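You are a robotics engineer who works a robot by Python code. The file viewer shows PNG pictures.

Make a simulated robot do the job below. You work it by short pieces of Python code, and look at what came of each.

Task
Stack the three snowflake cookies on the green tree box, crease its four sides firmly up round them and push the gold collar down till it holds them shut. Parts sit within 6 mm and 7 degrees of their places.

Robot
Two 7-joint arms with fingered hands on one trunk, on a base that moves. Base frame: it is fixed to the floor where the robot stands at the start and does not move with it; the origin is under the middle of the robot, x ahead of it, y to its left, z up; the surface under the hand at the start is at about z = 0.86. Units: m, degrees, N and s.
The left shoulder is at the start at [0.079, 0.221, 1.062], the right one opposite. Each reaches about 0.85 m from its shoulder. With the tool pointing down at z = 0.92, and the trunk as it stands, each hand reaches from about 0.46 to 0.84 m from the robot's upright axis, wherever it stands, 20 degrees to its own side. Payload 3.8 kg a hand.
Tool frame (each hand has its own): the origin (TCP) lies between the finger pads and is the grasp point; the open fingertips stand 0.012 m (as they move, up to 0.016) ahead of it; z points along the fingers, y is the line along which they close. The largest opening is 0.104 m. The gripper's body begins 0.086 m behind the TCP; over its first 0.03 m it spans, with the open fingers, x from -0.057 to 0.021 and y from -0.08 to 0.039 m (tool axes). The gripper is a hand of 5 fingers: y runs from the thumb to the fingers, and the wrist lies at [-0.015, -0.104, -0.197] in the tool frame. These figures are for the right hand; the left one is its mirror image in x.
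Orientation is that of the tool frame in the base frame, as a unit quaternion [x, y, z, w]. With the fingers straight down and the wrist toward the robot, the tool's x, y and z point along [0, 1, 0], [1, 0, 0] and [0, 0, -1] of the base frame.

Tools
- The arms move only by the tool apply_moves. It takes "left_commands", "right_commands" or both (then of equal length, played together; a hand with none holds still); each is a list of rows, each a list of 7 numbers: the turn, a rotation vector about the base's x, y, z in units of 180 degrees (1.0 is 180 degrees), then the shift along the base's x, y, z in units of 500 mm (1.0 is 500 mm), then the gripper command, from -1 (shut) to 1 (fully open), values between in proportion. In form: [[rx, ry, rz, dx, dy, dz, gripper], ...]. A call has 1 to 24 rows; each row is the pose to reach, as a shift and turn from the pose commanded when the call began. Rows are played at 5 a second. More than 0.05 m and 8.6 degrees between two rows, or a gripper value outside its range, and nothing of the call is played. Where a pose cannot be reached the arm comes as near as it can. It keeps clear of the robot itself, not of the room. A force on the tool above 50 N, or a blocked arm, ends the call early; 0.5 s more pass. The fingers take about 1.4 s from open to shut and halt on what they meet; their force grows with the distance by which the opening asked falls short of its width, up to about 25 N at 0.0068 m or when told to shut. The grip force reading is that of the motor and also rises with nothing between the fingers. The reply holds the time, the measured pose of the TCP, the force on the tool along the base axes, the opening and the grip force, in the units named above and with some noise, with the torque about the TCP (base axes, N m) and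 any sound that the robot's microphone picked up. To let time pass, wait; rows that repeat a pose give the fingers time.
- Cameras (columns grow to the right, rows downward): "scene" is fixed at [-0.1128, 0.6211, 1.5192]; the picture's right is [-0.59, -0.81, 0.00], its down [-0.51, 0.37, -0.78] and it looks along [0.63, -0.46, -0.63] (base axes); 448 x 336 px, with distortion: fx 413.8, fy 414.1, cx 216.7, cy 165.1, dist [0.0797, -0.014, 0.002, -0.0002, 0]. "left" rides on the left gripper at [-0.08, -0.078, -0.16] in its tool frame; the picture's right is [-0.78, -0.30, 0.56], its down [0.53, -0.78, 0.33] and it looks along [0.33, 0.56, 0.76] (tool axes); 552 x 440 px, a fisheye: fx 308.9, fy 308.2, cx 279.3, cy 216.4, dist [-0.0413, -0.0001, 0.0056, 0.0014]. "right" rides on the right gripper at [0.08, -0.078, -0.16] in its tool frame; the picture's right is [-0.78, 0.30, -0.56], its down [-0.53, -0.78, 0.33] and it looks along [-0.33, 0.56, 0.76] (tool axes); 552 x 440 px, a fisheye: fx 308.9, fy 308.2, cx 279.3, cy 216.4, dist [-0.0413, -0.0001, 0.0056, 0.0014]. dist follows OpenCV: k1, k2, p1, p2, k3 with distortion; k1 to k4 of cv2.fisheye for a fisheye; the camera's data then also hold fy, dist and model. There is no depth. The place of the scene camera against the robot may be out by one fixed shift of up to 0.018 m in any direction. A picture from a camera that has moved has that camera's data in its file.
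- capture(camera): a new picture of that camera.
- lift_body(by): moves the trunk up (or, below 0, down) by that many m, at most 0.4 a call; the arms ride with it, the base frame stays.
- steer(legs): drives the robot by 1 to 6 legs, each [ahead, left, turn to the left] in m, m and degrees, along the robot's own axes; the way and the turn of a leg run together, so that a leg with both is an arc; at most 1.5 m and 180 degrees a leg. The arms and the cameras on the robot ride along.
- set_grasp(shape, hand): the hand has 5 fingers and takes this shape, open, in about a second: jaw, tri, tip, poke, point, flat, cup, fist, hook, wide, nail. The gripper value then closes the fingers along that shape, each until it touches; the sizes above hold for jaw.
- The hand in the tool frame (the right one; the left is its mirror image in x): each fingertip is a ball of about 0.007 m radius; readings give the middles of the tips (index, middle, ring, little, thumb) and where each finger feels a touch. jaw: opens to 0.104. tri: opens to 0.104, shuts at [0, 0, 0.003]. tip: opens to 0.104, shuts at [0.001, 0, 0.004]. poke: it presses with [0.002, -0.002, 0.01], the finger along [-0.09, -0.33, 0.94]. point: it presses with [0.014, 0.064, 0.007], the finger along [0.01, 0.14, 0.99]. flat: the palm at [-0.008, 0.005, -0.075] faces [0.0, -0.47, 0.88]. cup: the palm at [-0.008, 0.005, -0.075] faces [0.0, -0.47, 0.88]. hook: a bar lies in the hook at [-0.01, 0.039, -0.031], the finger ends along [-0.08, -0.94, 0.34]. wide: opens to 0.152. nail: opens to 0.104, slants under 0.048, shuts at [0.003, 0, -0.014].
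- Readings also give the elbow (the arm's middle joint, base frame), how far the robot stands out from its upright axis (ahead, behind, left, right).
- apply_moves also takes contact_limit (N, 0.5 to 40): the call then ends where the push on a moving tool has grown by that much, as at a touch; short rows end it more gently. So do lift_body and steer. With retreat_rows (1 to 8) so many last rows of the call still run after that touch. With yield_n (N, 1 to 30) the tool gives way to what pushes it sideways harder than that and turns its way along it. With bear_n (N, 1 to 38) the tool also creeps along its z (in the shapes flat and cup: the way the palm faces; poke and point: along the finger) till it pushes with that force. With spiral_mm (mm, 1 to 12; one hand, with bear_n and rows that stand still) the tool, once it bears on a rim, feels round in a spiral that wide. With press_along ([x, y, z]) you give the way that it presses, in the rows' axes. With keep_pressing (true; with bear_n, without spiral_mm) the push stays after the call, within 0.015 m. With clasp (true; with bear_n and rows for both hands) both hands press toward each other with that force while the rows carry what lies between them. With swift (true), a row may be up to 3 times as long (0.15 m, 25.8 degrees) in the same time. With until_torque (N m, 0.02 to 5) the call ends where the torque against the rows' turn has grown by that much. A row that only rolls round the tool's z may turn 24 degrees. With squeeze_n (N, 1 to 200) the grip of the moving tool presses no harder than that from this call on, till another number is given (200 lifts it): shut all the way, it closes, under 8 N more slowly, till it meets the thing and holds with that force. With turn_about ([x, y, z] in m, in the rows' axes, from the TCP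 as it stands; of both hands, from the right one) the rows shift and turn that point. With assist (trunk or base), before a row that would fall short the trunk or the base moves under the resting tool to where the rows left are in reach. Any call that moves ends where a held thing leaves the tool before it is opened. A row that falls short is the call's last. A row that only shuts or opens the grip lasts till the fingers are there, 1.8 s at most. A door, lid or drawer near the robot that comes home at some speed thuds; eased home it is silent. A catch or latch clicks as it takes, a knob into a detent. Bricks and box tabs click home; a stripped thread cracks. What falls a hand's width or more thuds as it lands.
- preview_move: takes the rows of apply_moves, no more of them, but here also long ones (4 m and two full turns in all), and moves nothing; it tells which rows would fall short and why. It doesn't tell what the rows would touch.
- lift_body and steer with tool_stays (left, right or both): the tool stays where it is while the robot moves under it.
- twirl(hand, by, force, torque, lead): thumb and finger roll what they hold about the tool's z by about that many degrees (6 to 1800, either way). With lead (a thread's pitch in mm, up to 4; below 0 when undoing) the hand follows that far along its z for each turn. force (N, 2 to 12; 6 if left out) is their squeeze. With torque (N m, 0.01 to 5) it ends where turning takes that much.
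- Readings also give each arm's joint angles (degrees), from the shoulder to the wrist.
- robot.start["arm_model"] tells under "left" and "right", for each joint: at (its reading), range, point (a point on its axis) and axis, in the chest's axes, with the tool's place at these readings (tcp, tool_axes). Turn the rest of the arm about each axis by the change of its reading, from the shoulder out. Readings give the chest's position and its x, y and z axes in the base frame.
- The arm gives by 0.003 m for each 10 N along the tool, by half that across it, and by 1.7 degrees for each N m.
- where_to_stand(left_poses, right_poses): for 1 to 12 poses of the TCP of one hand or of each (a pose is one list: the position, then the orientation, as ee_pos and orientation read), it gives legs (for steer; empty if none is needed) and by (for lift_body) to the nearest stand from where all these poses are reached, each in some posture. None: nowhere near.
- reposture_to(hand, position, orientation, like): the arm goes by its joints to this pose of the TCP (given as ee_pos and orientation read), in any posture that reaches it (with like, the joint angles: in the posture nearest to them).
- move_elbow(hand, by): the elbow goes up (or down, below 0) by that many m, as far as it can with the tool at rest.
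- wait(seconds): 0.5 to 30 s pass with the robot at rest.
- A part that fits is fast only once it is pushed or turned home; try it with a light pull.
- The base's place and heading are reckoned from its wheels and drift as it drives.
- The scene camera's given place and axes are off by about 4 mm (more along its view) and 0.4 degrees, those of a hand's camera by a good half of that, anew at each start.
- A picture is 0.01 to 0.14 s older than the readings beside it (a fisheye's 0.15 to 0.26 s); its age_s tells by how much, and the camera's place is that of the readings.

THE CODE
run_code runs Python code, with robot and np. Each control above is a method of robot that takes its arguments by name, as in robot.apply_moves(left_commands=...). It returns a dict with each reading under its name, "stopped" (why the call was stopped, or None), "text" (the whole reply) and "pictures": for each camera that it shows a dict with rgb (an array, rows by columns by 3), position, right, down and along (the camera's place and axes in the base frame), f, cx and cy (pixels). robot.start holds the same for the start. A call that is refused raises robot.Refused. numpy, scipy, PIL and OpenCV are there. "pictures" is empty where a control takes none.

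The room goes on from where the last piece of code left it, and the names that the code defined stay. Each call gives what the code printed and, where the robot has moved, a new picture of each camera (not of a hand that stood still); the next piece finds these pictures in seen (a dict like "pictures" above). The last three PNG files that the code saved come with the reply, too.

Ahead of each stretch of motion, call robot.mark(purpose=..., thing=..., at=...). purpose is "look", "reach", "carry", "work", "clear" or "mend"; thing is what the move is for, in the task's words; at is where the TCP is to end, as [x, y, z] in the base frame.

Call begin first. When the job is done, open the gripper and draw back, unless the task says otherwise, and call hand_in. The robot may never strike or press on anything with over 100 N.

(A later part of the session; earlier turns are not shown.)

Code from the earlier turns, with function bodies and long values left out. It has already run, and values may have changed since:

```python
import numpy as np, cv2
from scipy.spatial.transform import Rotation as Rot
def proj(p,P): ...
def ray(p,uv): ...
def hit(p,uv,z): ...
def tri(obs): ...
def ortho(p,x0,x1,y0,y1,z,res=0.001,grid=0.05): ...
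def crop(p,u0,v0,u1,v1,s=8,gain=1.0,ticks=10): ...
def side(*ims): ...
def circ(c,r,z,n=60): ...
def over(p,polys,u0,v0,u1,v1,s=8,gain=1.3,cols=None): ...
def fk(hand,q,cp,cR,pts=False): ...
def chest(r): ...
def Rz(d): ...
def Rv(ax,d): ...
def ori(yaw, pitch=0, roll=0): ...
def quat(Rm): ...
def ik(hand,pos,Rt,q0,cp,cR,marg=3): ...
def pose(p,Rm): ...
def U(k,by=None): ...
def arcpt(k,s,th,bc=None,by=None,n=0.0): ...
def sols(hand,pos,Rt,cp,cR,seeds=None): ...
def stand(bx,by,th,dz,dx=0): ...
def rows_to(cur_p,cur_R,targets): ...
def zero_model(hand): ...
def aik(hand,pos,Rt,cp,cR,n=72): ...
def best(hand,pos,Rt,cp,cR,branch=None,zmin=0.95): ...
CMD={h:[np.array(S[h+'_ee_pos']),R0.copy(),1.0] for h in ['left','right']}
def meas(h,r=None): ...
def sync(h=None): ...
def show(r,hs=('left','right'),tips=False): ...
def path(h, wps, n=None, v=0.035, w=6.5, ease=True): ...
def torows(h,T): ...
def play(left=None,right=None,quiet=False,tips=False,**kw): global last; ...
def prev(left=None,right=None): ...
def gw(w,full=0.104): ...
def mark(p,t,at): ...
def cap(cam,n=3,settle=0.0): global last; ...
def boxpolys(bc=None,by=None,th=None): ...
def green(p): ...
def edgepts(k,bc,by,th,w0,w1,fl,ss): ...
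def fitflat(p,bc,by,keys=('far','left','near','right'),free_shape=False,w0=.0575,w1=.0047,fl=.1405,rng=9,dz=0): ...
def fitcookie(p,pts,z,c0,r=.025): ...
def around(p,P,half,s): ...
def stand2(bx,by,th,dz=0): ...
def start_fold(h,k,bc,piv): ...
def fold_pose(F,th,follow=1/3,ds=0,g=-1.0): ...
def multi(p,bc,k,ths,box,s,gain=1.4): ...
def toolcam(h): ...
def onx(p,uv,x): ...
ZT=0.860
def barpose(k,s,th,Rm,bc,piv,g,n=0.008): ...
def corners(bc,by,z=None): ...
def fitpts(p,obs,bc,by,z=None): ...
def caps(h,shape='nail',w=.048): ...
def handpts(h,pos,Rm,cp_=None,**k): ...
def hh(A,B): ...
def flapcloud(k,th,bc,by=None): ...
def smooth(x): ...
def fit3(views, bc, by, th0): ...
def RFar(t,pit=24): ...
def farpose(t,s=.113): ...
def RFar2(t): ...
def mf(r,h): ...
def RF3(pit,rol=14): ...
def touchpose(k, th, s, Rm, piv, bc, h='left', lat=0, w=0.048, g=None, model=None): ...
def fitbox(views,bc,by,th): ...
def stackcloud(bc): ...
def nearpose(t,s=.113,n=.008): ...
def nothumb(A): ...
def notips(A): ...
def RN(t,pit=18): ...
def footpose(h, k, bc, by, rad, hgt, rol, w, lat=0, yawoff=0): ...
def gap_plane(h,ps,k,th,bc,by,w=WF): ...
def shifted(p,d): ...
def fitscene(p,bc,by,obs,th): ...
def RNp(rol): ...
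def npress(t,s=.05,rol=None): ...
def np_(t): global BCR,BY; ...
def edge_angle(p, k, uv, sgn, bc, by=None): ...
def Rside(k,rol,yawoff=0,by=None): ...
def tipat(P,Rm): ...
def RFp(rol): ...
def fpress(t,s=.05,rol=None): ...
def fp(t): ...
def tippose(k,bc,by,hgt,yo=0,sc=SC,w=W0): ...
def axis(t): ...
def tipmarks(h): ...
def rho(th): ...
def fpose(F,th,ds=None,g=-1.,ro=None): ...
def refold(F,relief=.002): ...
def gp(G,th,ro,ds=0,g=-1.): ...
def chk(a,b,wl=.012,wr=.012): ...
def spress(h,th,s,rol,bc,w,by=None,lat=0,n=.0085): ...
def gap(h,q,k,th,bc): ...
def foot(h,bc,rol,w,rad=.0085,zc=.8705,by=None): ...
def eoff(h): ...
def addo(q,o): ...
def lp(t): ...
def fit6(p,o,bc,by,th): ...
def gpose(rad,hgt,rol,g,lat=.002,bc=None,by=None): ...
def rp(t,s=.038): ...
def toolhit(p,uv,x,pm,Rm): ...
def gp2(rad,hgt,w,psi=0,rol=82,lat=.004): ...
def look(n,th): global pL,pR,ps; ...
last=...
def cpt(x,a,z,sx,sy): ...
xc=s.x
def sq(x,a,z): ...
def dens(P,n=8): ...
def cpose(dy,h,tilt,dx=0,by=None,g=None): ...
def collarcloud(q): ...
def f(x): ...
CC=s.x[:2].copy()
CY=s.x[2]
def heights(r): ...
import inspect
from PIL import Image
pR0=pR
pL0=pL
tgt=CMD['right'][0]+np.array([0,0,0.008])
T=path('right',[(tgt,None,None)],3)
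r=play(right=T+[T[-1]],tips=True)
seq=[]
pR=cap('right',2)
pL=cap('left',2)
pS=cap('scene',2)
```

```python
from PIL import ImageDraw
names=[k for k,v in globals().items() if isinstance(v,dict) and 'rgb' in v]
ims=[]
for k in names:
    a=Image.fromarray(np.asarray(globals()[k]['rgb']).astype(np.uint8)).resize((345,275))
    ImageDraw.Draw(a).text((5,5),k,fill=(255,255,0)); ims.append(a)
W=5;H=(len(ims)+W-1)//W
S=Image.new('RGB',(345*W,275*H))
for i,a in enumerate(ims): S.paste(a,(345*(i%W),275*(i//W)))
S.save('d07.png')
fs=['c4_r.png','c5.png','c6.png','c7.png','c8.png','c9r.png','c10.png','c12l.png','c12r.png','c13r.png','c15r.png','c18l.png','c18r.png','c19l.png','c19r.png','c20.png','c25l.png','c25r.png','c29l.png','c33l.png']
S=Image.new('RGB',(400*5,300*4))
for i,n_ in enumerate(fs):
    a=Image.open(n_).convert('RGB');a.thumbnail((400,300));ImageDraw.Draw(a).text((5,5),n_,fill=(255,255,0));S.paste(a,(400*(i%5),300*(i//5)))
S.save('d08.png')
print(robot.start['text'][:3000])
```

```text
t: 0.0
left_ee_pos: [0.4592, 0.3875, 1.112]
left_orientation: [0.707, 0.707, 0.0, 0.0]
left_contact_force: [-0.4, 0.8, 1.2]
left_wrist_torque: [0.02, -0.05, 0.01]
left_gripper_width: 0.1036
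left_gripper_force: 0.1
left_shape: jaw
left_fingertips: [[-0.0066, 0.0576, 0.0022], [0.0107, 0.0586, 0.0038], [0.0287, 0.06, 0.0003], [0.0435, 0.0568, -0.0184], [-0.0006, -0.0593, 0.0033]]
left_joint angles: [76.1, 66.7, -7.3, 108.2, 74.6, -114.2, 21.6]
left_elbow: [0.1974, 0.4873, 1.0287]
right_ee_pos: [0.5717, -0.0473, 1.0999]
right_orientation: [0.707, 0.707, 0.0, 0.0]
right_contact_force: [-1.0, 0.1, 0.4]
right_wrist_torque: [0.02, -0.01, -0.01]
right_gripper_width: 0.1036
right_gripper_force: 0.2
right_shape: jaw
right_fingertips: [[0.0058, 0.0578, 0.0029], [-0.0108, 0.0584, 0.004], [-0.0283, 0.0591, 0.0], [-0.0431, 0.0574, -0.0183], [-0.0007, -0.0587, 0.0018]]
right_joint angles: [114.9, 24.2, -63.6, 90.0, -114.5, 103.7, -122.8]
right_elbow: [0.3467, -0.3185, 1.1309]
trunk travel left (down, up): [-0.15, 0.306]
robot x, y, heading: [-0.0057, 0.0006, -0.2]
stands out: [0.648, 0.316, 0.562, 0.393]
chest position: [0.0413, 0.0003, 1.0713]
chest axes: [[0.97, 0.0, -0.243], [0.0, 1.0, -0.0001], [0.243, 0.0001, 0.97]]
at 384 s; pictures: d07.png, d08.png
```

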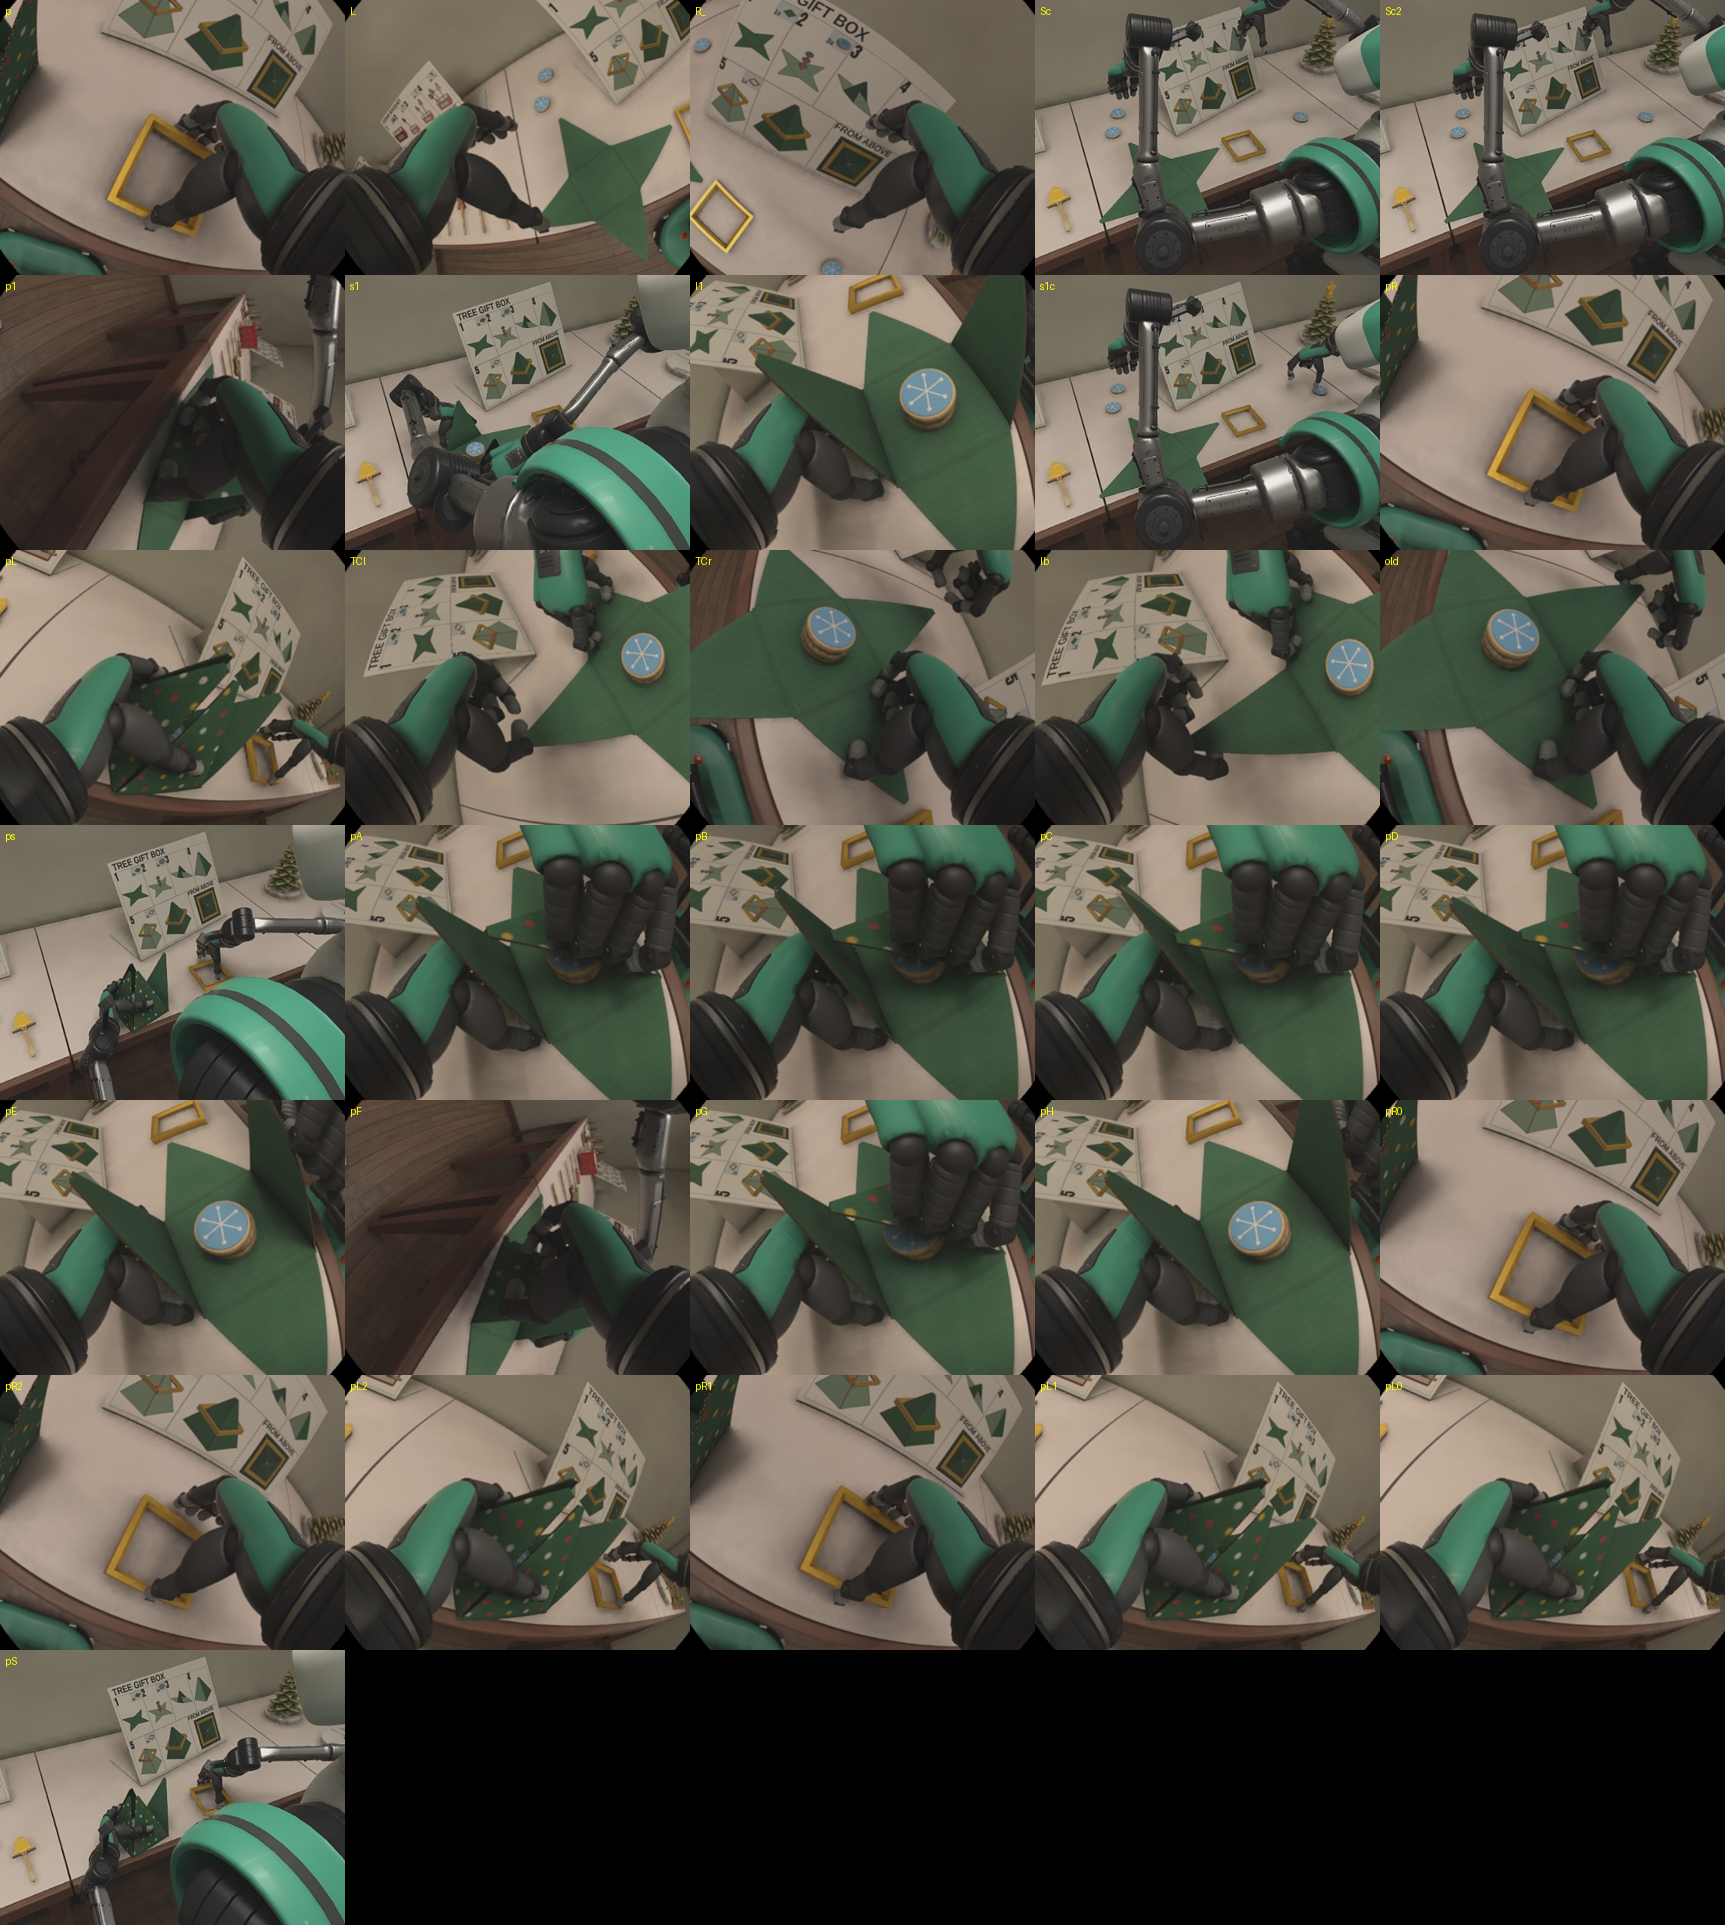

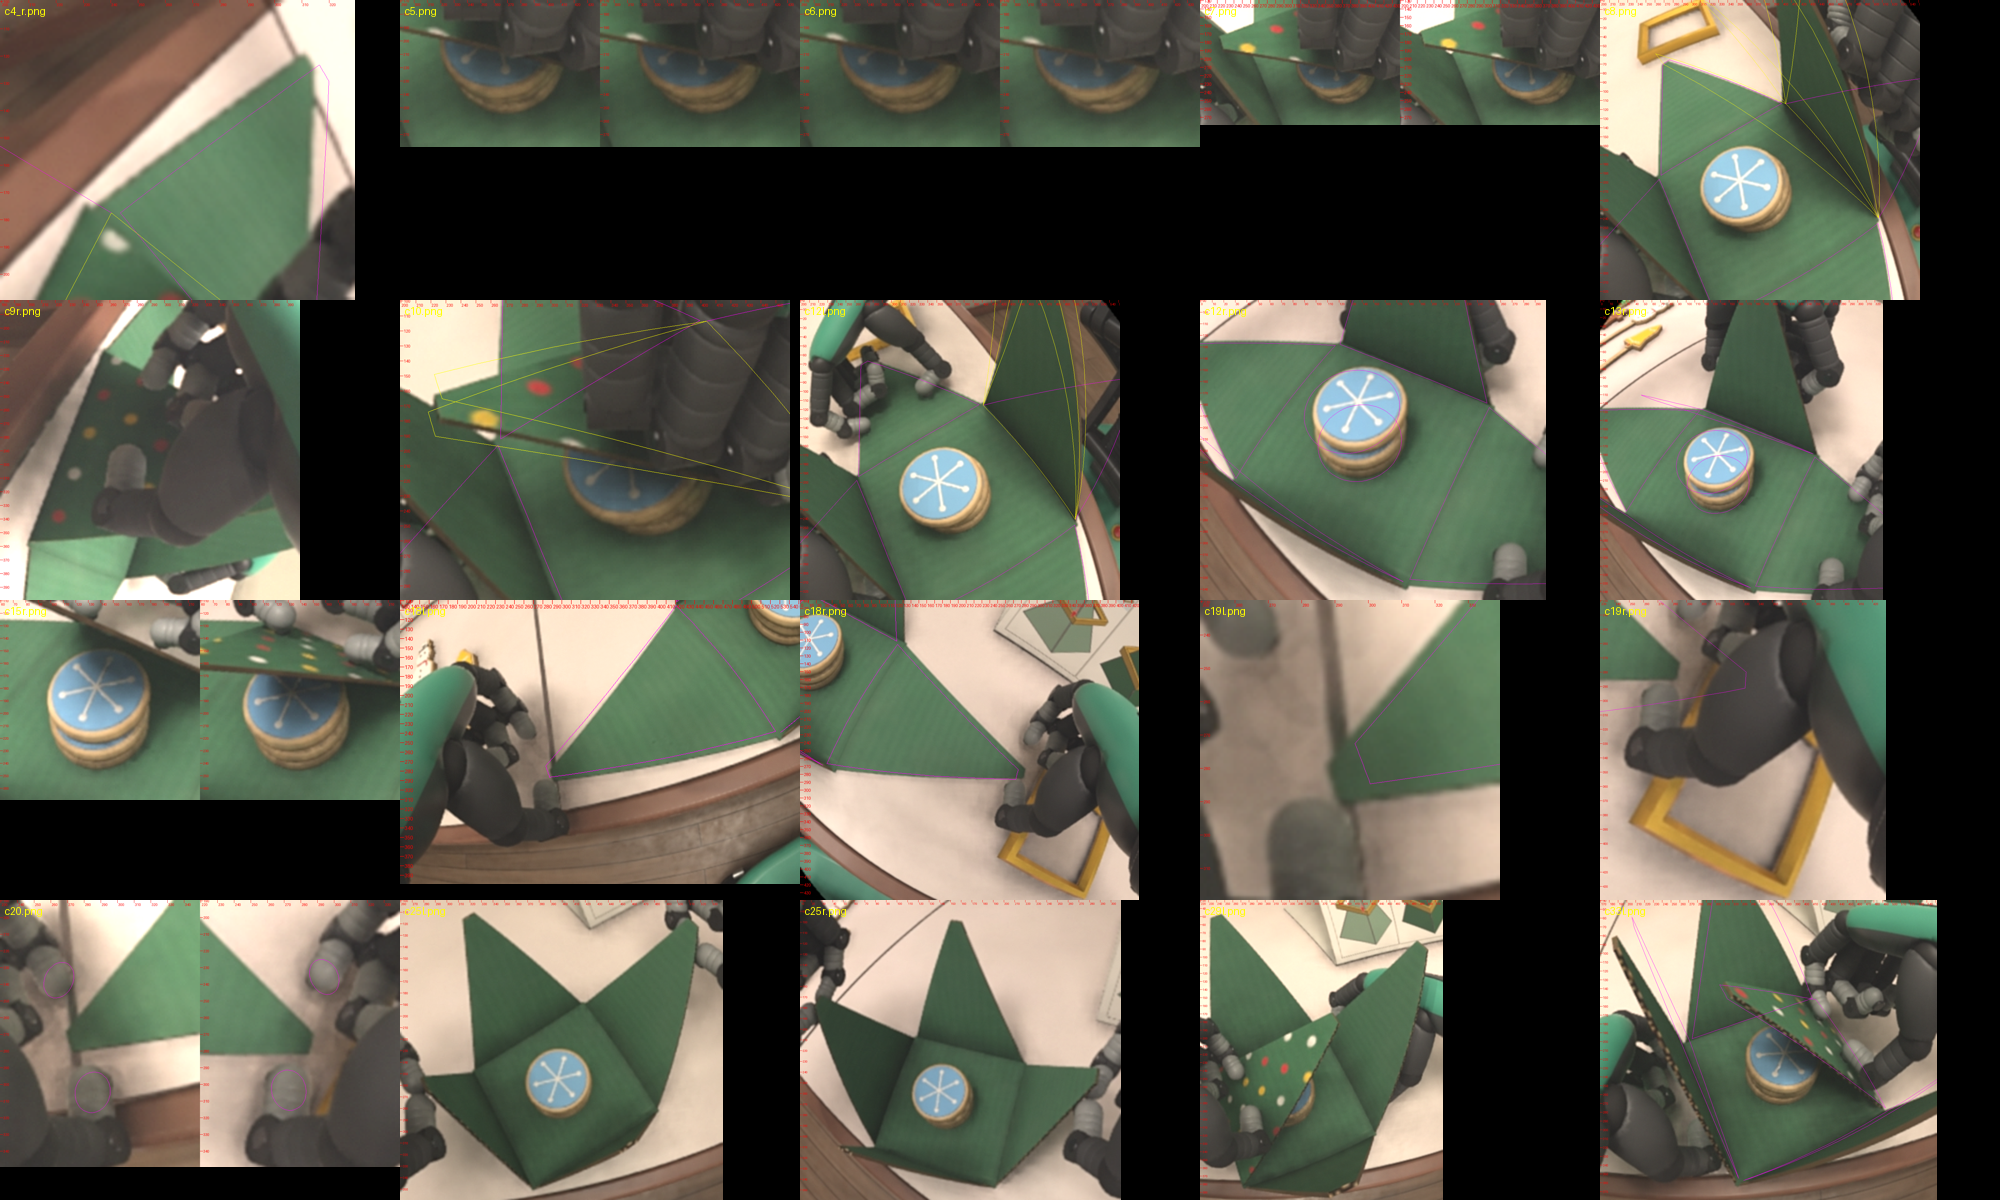

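```python
print(xc, CC, CY)
print(pR['position'],pL['position'])
polys=[]
for x in (0.30,0.31,0.32,0.33,0.34,0.35,0.36):
    polys.append(np.array([[x,y,ZT] for y in np.linspace(-.05,.45,40)]))
for y in (0,.05,.1,.15,.2,.3):
    polys.append(np.array([[x,y,ZT] for x in np.linspace(.29,.37,10)]))
over(pR,polys,0,240,440,440,3,1.6).save('d09.png')
over(pL,polys,120,330,552,440,4,1.6).save('d10.png')
over(pS,polys,0,150,448,336,3,1.6).save('d11.png')
```

```text
[  0.4343   0.0815 -11.7648   0.0508   0.0123   0.0447   0.0393   0.0063] [0.4168 0.0817] -11.120784158352489
[0.3557 0.1704 1.048 ] [0.3389 0.4563 1.0336]
at 384 s; pictures: d09.png, d10.png, d11.png
```

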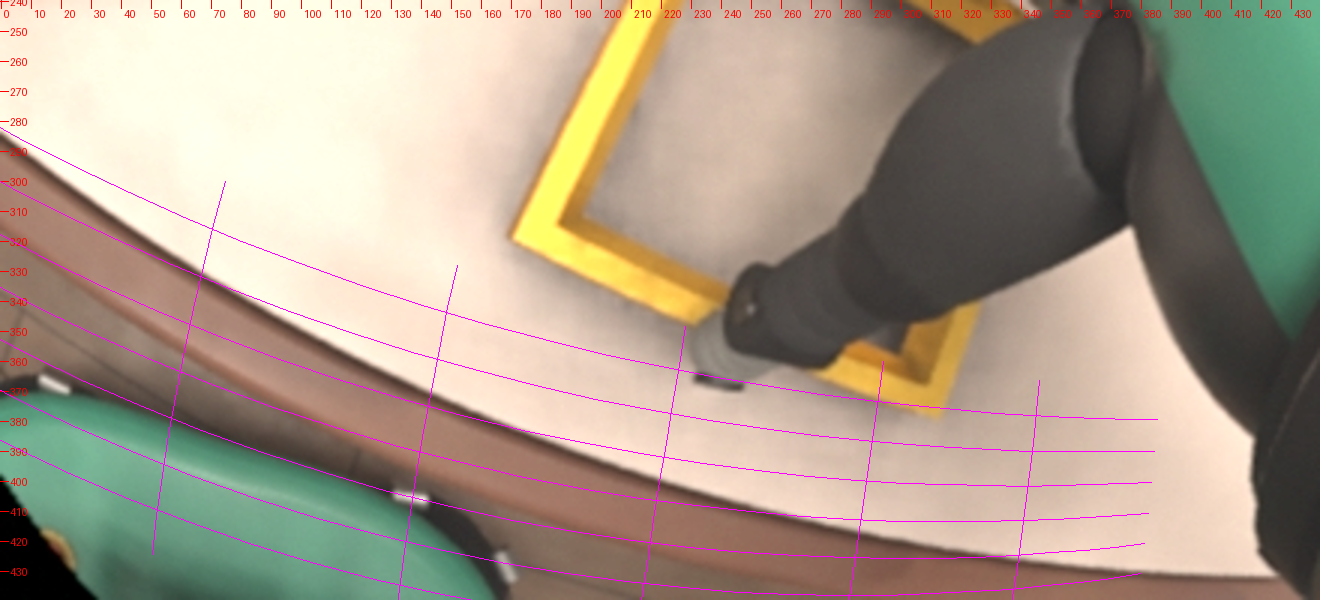

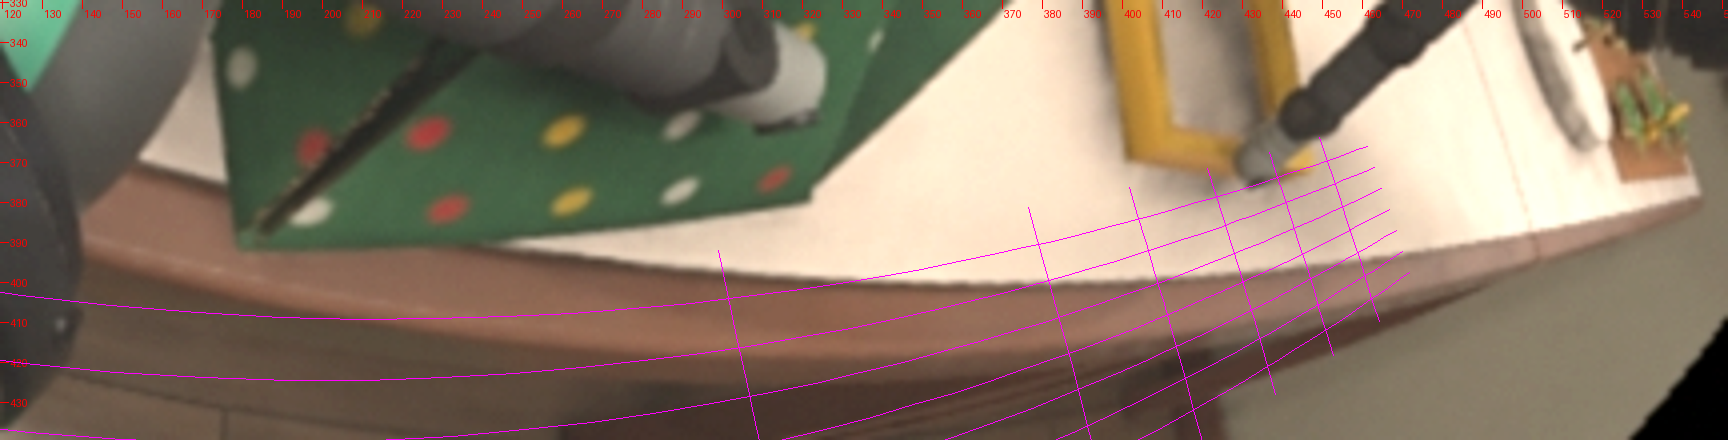

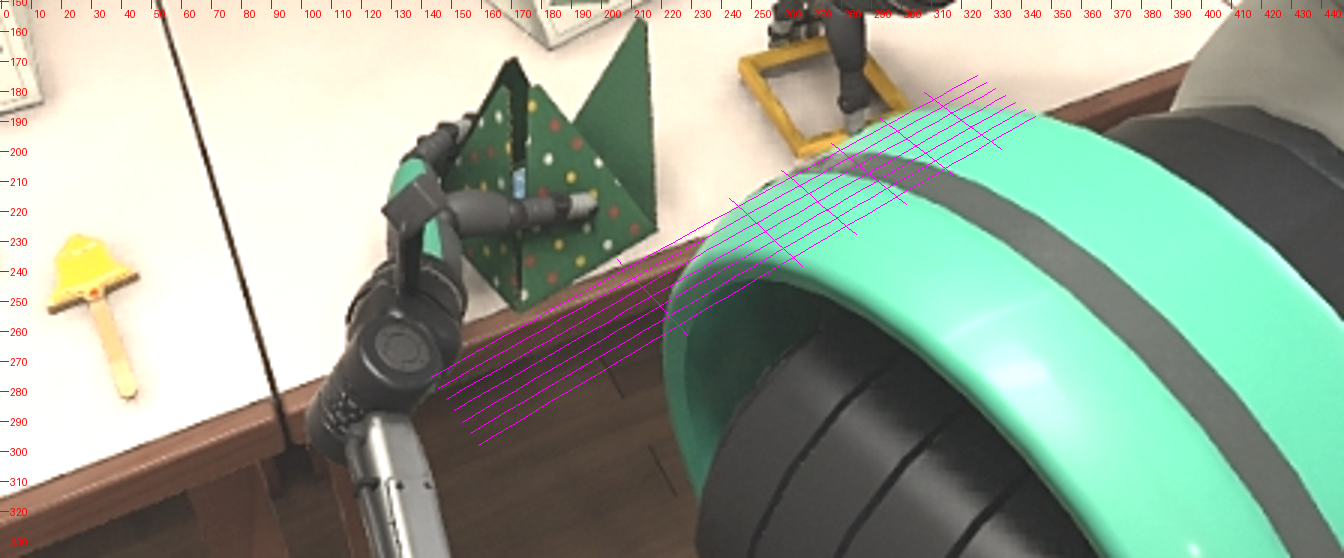

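```python
pm,Rm=meas('right')
def onx(p,uv,x0=0):
    d=ray(p,*uv) if True else None
    d=np.array(d); 
    if d.ndim>1: d=d[-1]
    o=Rm.T@(np.array(p['position'])-pm); dd=Rm.T@d
    t=(x0-o[0])/dd[0]; return o+t*dd
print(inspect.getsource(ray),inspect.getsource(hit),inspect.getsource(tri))
g=[]
for y in np.arange(-.08,.081,.02): g.append([pm+Rm@np.array([0,y,z]) for z in np.linspace(-.12,.02,20)])
for z in np.arange(-.12,.021,.02): g.append([pm+Rm@np.array([0,y,z]) for y in np.linspace(-.08,.08,20)])
over(pR,g,170,170,420,400,5,1.7).save('d12.png')
over(pL,g,390,255,520,400,9,1.7).save('d13.png')
```

```text
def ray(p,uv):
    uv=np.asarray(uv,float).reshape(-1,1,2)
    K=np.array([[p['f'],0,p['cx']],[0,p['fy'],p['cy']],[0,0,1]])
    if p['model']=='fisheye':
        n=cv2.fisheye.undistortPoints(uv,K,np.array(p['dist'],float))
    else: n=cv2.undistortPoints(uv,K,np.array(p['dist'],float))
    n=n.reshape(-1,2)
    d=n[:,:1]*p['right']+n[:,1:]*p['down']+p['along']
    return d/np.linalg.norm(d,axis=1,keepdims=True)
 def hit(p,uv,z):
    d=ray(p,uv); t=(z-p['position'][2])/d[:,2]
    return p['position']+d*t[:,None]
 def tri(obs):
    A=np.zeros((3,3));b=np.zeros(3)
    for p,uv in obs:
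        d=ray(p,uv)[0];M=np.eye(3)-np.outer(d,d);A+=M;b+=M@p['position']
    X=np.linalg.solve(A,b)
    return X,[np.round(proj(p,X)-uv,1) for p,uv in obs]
at 384 s; pictures: d12.png, d13.png
```

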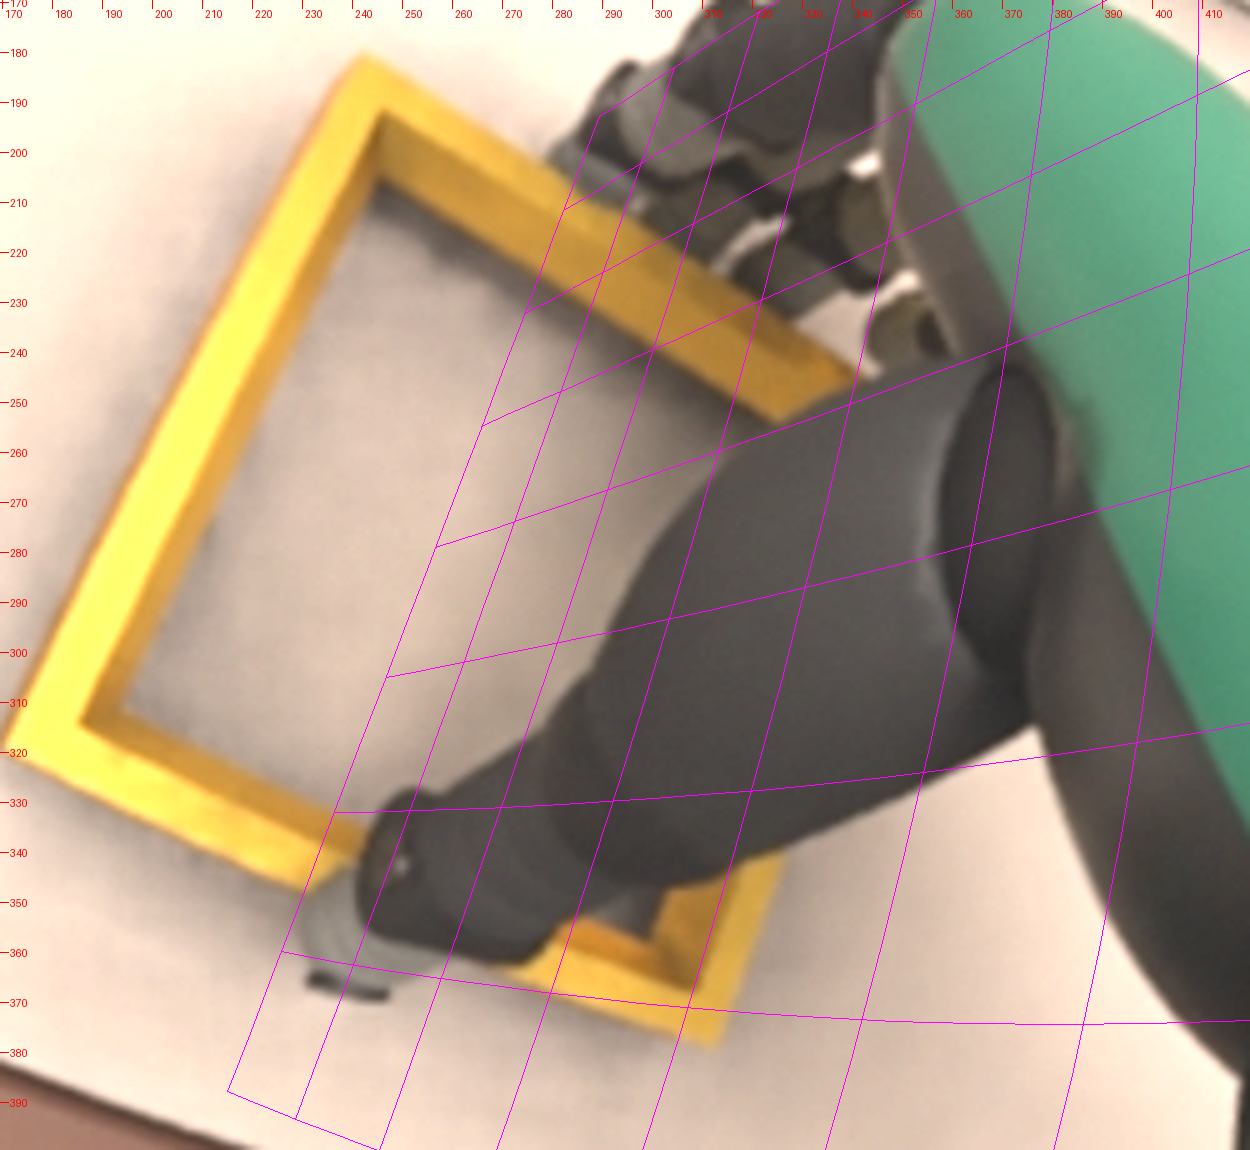

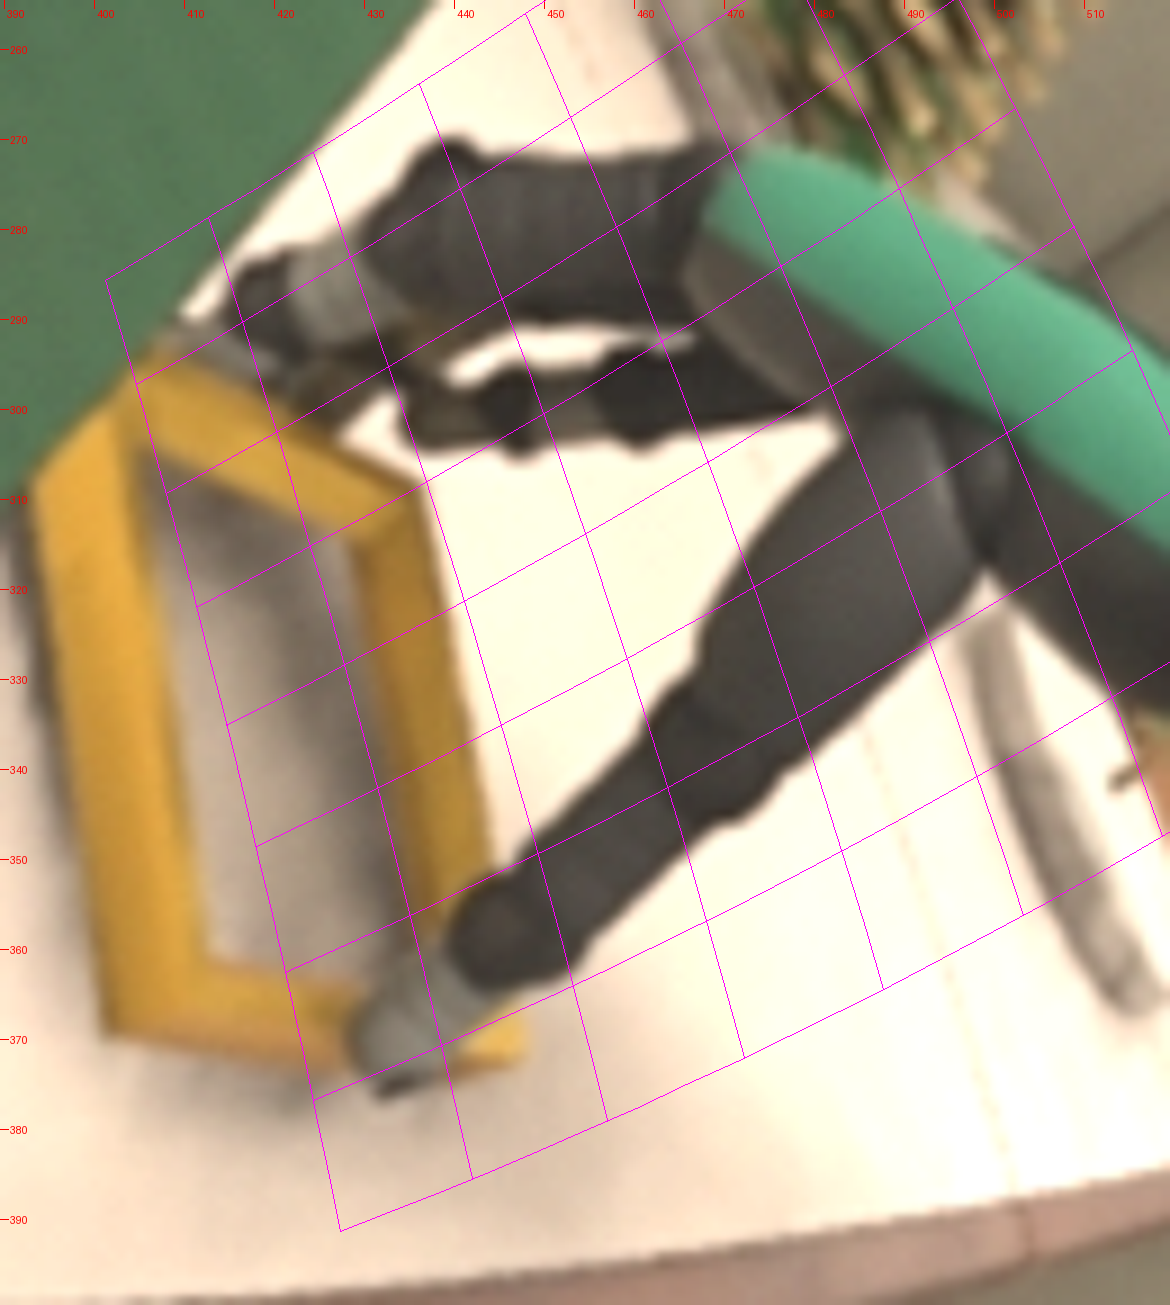

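```python
pm,Rm=meas('right')
for n_,a,b in (('thumb tip',(435.5,369.5),(240,356)),('thumb IP',(446.5,358),(258,345)),('index DIP',(419.5,288.5),(296,195)),('index PIP',(437,280),(319,184))):
    X,res=tri([(pL,a),(pR,b)]);print(n_,np.round(Rm.T@(X-pm),4),res)
tips=np.array(last['right_fingertips'])
def ballpoly(p,c,r):
    d=c-p['position'];d/=np.linalg.norm(d);a=np.cross(d,[0,0,1.]);a/=np.linalg.norm(a);b=np.cross(d,a)
    return [c+r*(np.cos(t)*a+np.sin(t)*b) for t in np.linspace(0,2*np.pi,30)]
ims=[]
for p,box,s in ((pR,(260,150,370,250),7),(pL,(400,255,490,320),9),(pS,(245,130,295,175),14)):
    ims.append(over(p,[ballpoly(p,pm+Rm@t,.007) for t in tips],*box,s,1.9))
side(*ims).save('d14.png')
```

```text
thumb tip [-0.0005 -0.0563  0.0038] [array([-0.1, -0.3]), array([-0. ,  0.6])]
thumb IP [ 0.0004 -0.0488 -0.0139] [array([-0. , -0.2]), array([0. , 0.4])]
index DIP [ 0.0071  0.0567 -0.0079] [array([ 0.1, -0.6]), array([-0.4,  1.2])]
index PIP [ 0.0076  0.0527 -0.035 ] [array([ 0. , -0.1]), array([-0. ,  0.2])]
at 384 s; pictures: none, as the robot has not moved
```

View /workdir/runs/start0/d14.png

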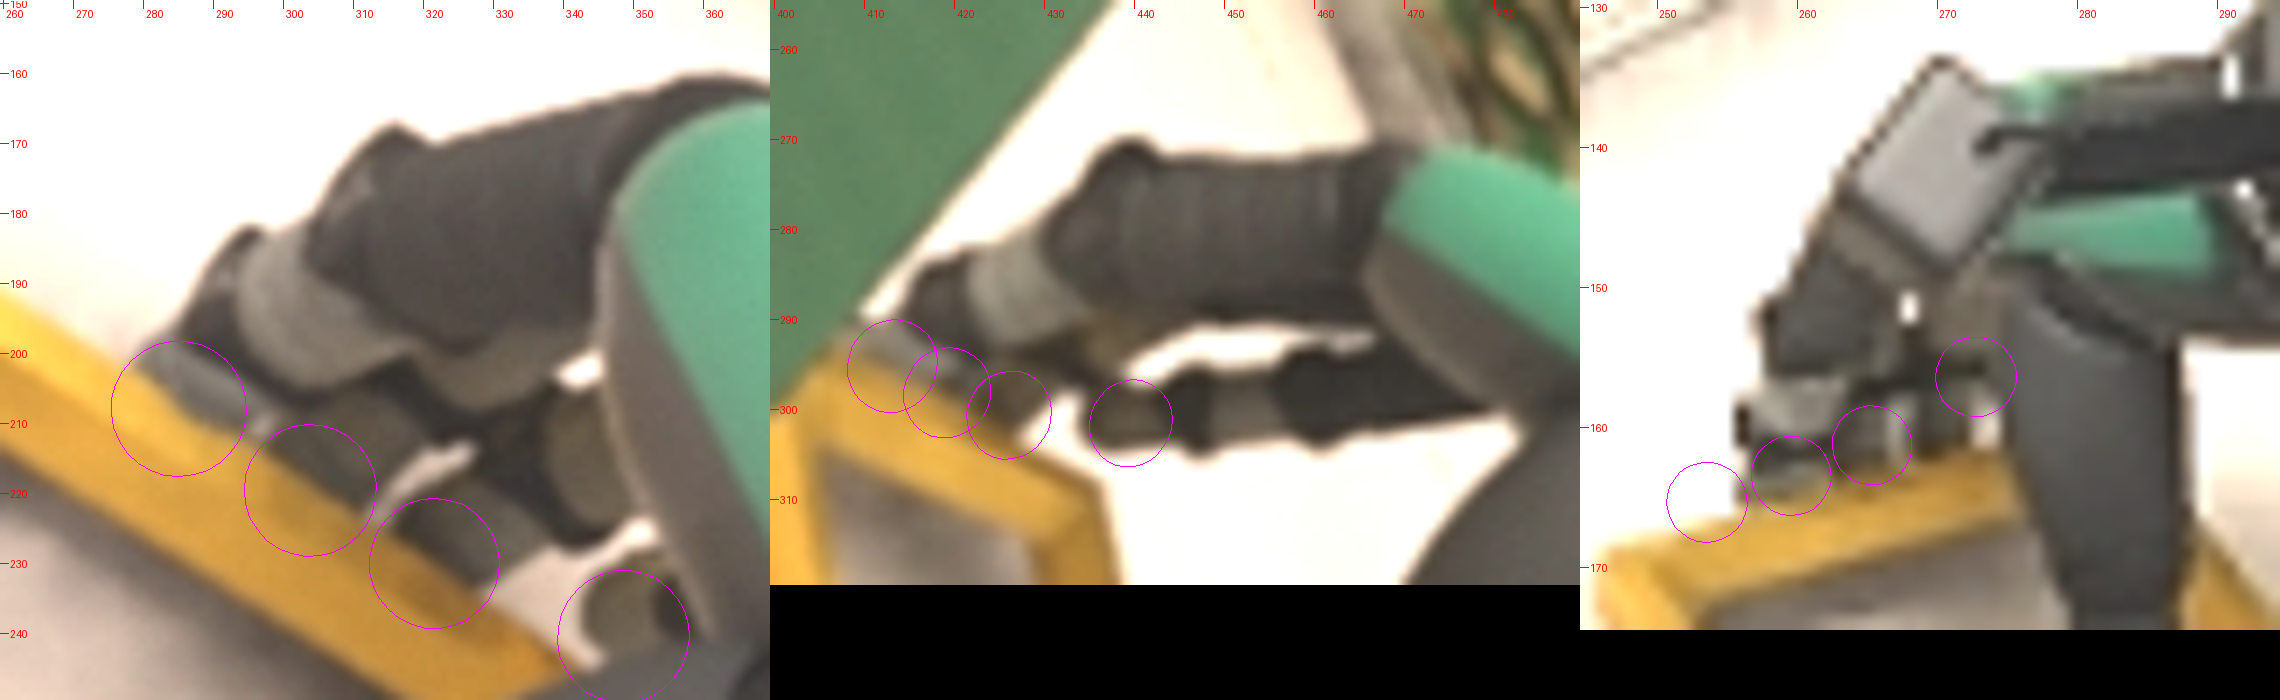

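```python
print(CMD['right'])
R4=CMD['right'][1]
ey=Rz(CY)@np.array([1.,0,0]); ex=Rz(CY)@np.array([0,1.,0])
def Rp(pitch,yaw=None,roll=4):
    yaw=CY if yaw is None else yaw
    # pitch about the collar's far bar, roll (outward) about the tool's y
    Rb=ori(yaw,pitch,0); return Rb@Rv([0,1,0],roll)
print(np.round(Rp(.8),3),np.round(Rp(.8,roll=-4),3))
CC2=np.array([CC[0],CC[1],0])-ey*0.060
print(CC2)
def gripose(cc,pitch,w,hz=.0085,gap=.0,F=None,roll=4,yaw=None):
    yaw=CY if yaw is None else yaw
    e=Rz(yaw)@np.array([1.,0,0]);s=Rz(yaw)@np.array([0,1.,0])
    F=np.array([-.011,w/2+.007,.0035-max(0,w-.104)*.3]) if F is None else np.array(F)
    Rm=Rp(pitch,yaw,roll)
    P=np.r_[cc[:2],ZT+hz]+e*(.0575+gap)+s*(-.004)
    return (P-Rm@F,Rm,gw(w,.152))
A=gripose(CC,.8,.122,.010,.003);B=gripose(CC2+ey*.02,.8,.122,.0095);C=gripose(CC2,16,.122,.0095)
print(A[0],B[0],C[0])
prev(right=[A,B,C])
```

```text
[array([0.4194, 0.0871, 0.8798]), array([[ 0.1924,  0.9809,  0.0272],
       [ 0.9788, -0.1938,  0.0657],
       [ 0.0698,  0.0139, -0.9975]]), 0.26315789473684226]
[[ 0.191  0.981  0.027]
 [ 0.979 -0.193  0.066]
 [ 0.07   0.014 -0.997]] [[ 0.193  0.981  0.   ]
 [ 0.979 -0.193 -0.071]
 [-0.07   0.014 -0.997]]
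[0.3579 0.0933 0.    ]
[0.4108 0.0901 0.8679] [0.3686 0.0984 0.8674] [0.3519 0.1017 0.8497]
right hand would fall short: row 3 (row 3: joint 3, 5 at its end (1 is at the shoulder); short by 0.012 m and 7.0 degrees; another posture of the arm reaches the last pose; with assist the robot looks for a place from which the rows are in reach)
right fingertips at the last pose, as now bent (base frame): [[0.404, 0.098, 0.861], [0.402, 0.081, 0.861], [0.397, 0.066, 0.863], [0.386, 0.051, 0.875], [0.299, 0.112, 0.833]]
at 384 s; pictures: scene
```

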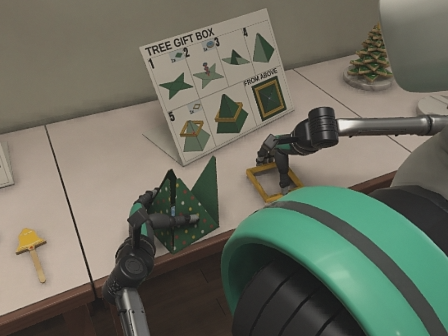

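```python
AM=robot.start['arm_model']
print(AM['right'])
print(last['chest position'],last['chest axes'])
```

```text
{'at': [114.86, 24.24, -63.58, 89.97, -114.47, 103.69, -122.83], 'range': [[-66.0, 170.0], [-23.0, 147.0], [-147.0, 147.0], [2.0, 144.0], [-164.0, 164.0], [-115.0, 115.0], [-172.0, 172.0]], 'point': [[0.0396, -0.1522, 0.0002], [0.0396, -0.2212, 0.0002], [0.1121, -0.2572, 0.0338], [0.2855, -0.3169, 0.1287], [0.3254, -0.2434, 0.1986], [0.3581, -0.0613, 0.3232], [0.4009, -0.0613, 0.2886]], 'axis': [[0.0, -1.0, -0.0001], [0.4206, 0.0001, -0.9072], [0.8273, -0.4106, 0.3835], [-0.5424, -0.4058, 0.7356], [0.1468, 0.8164, 0.5586], [-0.5282, 0.5421, -0.6535], [0.7778, 0.0002, -0.6285]], 'slides': [False, False, False, False, False, False, False], 'tcp': [0.5074, -0.0463, 0.1573], 'tool_axes': [[-0.0001, 1.0, 0.0001], [0.97, 0.0001, 0.243], [0.243, 0.0001, -0.97]]}
[-0.0504, 0.2493, 1.2269] [[0.9968, 0.0444, -0.067], [-0.0445, 0.999, 0.0], [0.0669, 0.003, 0.9978]]
at 384 s; pictures: none, as the robot has not moved
```

```python
from scipy.optimize import least_squares
def fk(h,q,r=None,elbow=False):
    r=r or last;m=AM[h];Rc=np.array(r['chest axes']).T;pc=np.array(r['chest position'])
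    Rt=np.eye(3);t=np.zeros(3);pts=[]
    for i in range(7):
        a=np.array(m['axis'][i]);a=a/np.linalg.norm(a);p=np.array(m['point'][i])
        pts.append(pc+Rc@(Rt@p+t))
        Ri=Rot.from_rotvec(a*np.radians(q[i]-m['at'][i])).as_matrix()
        t=t+Rt@(p-Ri@p);Rt=Rt@Ri
    P=pc+Rc@(Rt@np.array(m['tcp'])+t);Rm=Rc@Rt@np.array(m['tool_axes']).T
    return (P,Rm,np.array(pts)) if elbow else (P,Rm)
q0=np.array(last['right_joint angles']);P,Rm_,pts=fk('right',q0,elbow=True);print(P,meas('right')[0],np.round(Rm_-meas('right')[1],3),pts[3],last['right_elbow'])
LIM=np.array(AM['right']['range'])
def ik(pos,Rm,q0,q2=None,h='right'):
    def res(q):
        P,R_=fk(h,q);e=np.r_[(P-pos)*100,Rot.from_matrix(R_@Rm.T).as_rotvec()*20,(q-q0)*1e-4]
        return e if q2 is None else np.r_[e,(q[2]-q2)*.1]
    s=least_squares(res,q0);return s.x,np.linalg.norm(s.fun[:6])
for nm,T in (('now',(meas('right')[0],meas('right')[1])),('B',B),('C',C)):
    print(nm);q=q0.copy()
    for q2 in (-70,-60,-50,-40,-30,-20,-10,0,10,20):
        q,e=ik(T[0],T[1],q,q2);print('  ',np.round(q),round(e,3),'margin',round(min((q-LIM[:,0]).min(),(LIM[:,1]-q).min())),np.round(fk('right',q,elbow=True)[2][3],3))
```

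```text
[0.4189 0.0892 0.8827] [0.4203 0.0882 0.8828] [[-0.001  0.    -0.   ]
 [ 0.     0.001  0.   ]
 [ 0.    -0.    -0.   ]] [ 0.125  -0.1928  1.081 ] [0.1254, -0.1939, 1.0826]
now
   [  50.   59.  -70.  123. -154.   74.  -98.] 0.0 margin 10 [ 0.141 -0.201  1.113]
   [  41.   57.  -60.  123. -156.   76. -102.] 0.0 margin 8 [ 0.13  -0.196  1.09 ]
   [  32.   54.  -50.  123. -159.   78. -107.] 0.0 margin 5 [ 0.116 -0.186  1.065]
   [  24.   48.  -40.  123. -162.   81. -114.] 0.0 margin 2 [ 0.1   -0.17   1.035]
   [  15.   40.  -30.  123. -167.   83. -123.] 0.0 margin -3 [ 0.079 -0.142  1.   ]
   [   8.   27.  -20.  123. -174.   85. -136.] 0.0 margin -10 [ 0.053 -0.091  0.963]
   [   3.    8.  -10.  123. -185.   85. -153.] 0.0 margin -21 [ 0.026 -0.005  0.934]
   [   1.  -15.   -0.  123. -197.   81. -174.] 0.0 margin -33 [0.011 0.107 0.941]
   [   3.  -36.   10.  123. -205.   75. -193.] 0.0 margin -41 [0.017 0.199 0.985]
   [   8.  -51.   20.  123. -210.   68. -205.] 0.0 margin -46 [0.032 0.251 1.034]
B
   [  43.   61.  -70.  131. -162.   78.  -92.] 0.0 margin 2 [ 0.122 -0.206  1.101]
   [  33.   59.  -60.  131. -164.   79.  -97.] 0.0 margin 0 [ 0.107 -0.201  1.08 ]
   [  24.   55.  -50.  131. -166.   81. -103.] 0.0 margin -2 [ 0.09  -0.192  1.056]
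   [  15.   49.  -40.  131. -170.   82. -110.] 0.0 margin -6 [ 0.068 -0.176  1.028]
   [   6.   40.  -30.  131. -174.   84. -120.] 0.0 margin -10 [ 0.04  -0.146  0.993]
   [  -3.   25.  -20.  131. -181.   84. -135.] 0.0 margin -17 [ 0.002 -0.086  0.955]
   [  -9.    1.  -10.  131. -192.   82. -158.] 0.0 margin -28 [-0.039  0.027  0.933]
   [ -12.  -30.   -0.  131. -203.   73. -185.] 0.0 margin -39 [-0.048  0.174  0.973]
   [  -9.  -54.   10.  131. -208.   63. -207.] 0.0 margin -44 [-0.023  0.262  1.046]
   [  -3.  -66.   20.  131. -209.   58. -218.] 0.0 margin -46 [0.001 0.294 1.095]
C
   [  27.   59.  -70.  134. -194.   79.  -85.] 0.0 margin -30 [ 0.087 -0.202  1.068]
   [  17.   57.  -60.  134. -196.   78.  -91.] 0.0 margin -32 [ 0.066 -0.197  1.051]
   [   8.   53.  -50.  134. -198.   76.  -97.] 0.0 margin -34 [ 0.04  -0.187  1.031]
   [  -2.   46.  -40.  134. -200.   73. -105.] 0.0 margin -36 [ 0.008 -0.168  1.008]
   [ -11.   36.  -30.  134. -203.   69. -116.] 0.0 margin -39 [-0.034 -0.132  0.982]
   [ -20.   19.  -20.  134. -206.   62. -133.] 0.0 margin -42 [-0.087 -0.06   0.958]
   [ -28.  -10.  -10.  134. -204.   50. -163.] 0.0 margin -40 [-0.131  0.081  0.966]
   [ -32.  -48.   -0.  134. -190.   39. -210.] 0.0 margin -38 [-0.101  0.242  1.048]
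   [ -28.  -70.   10.  134. -176.   38. -242.] 0.0 margin -70 [-0.045  0.301  1.119]
   [ -21.  -78.   20.  134. -171.   39. -254.] 0.0 margin -82 [-0.018  0.313  1.148]
at 384 s; pictures: none, as the robot has not moved
```

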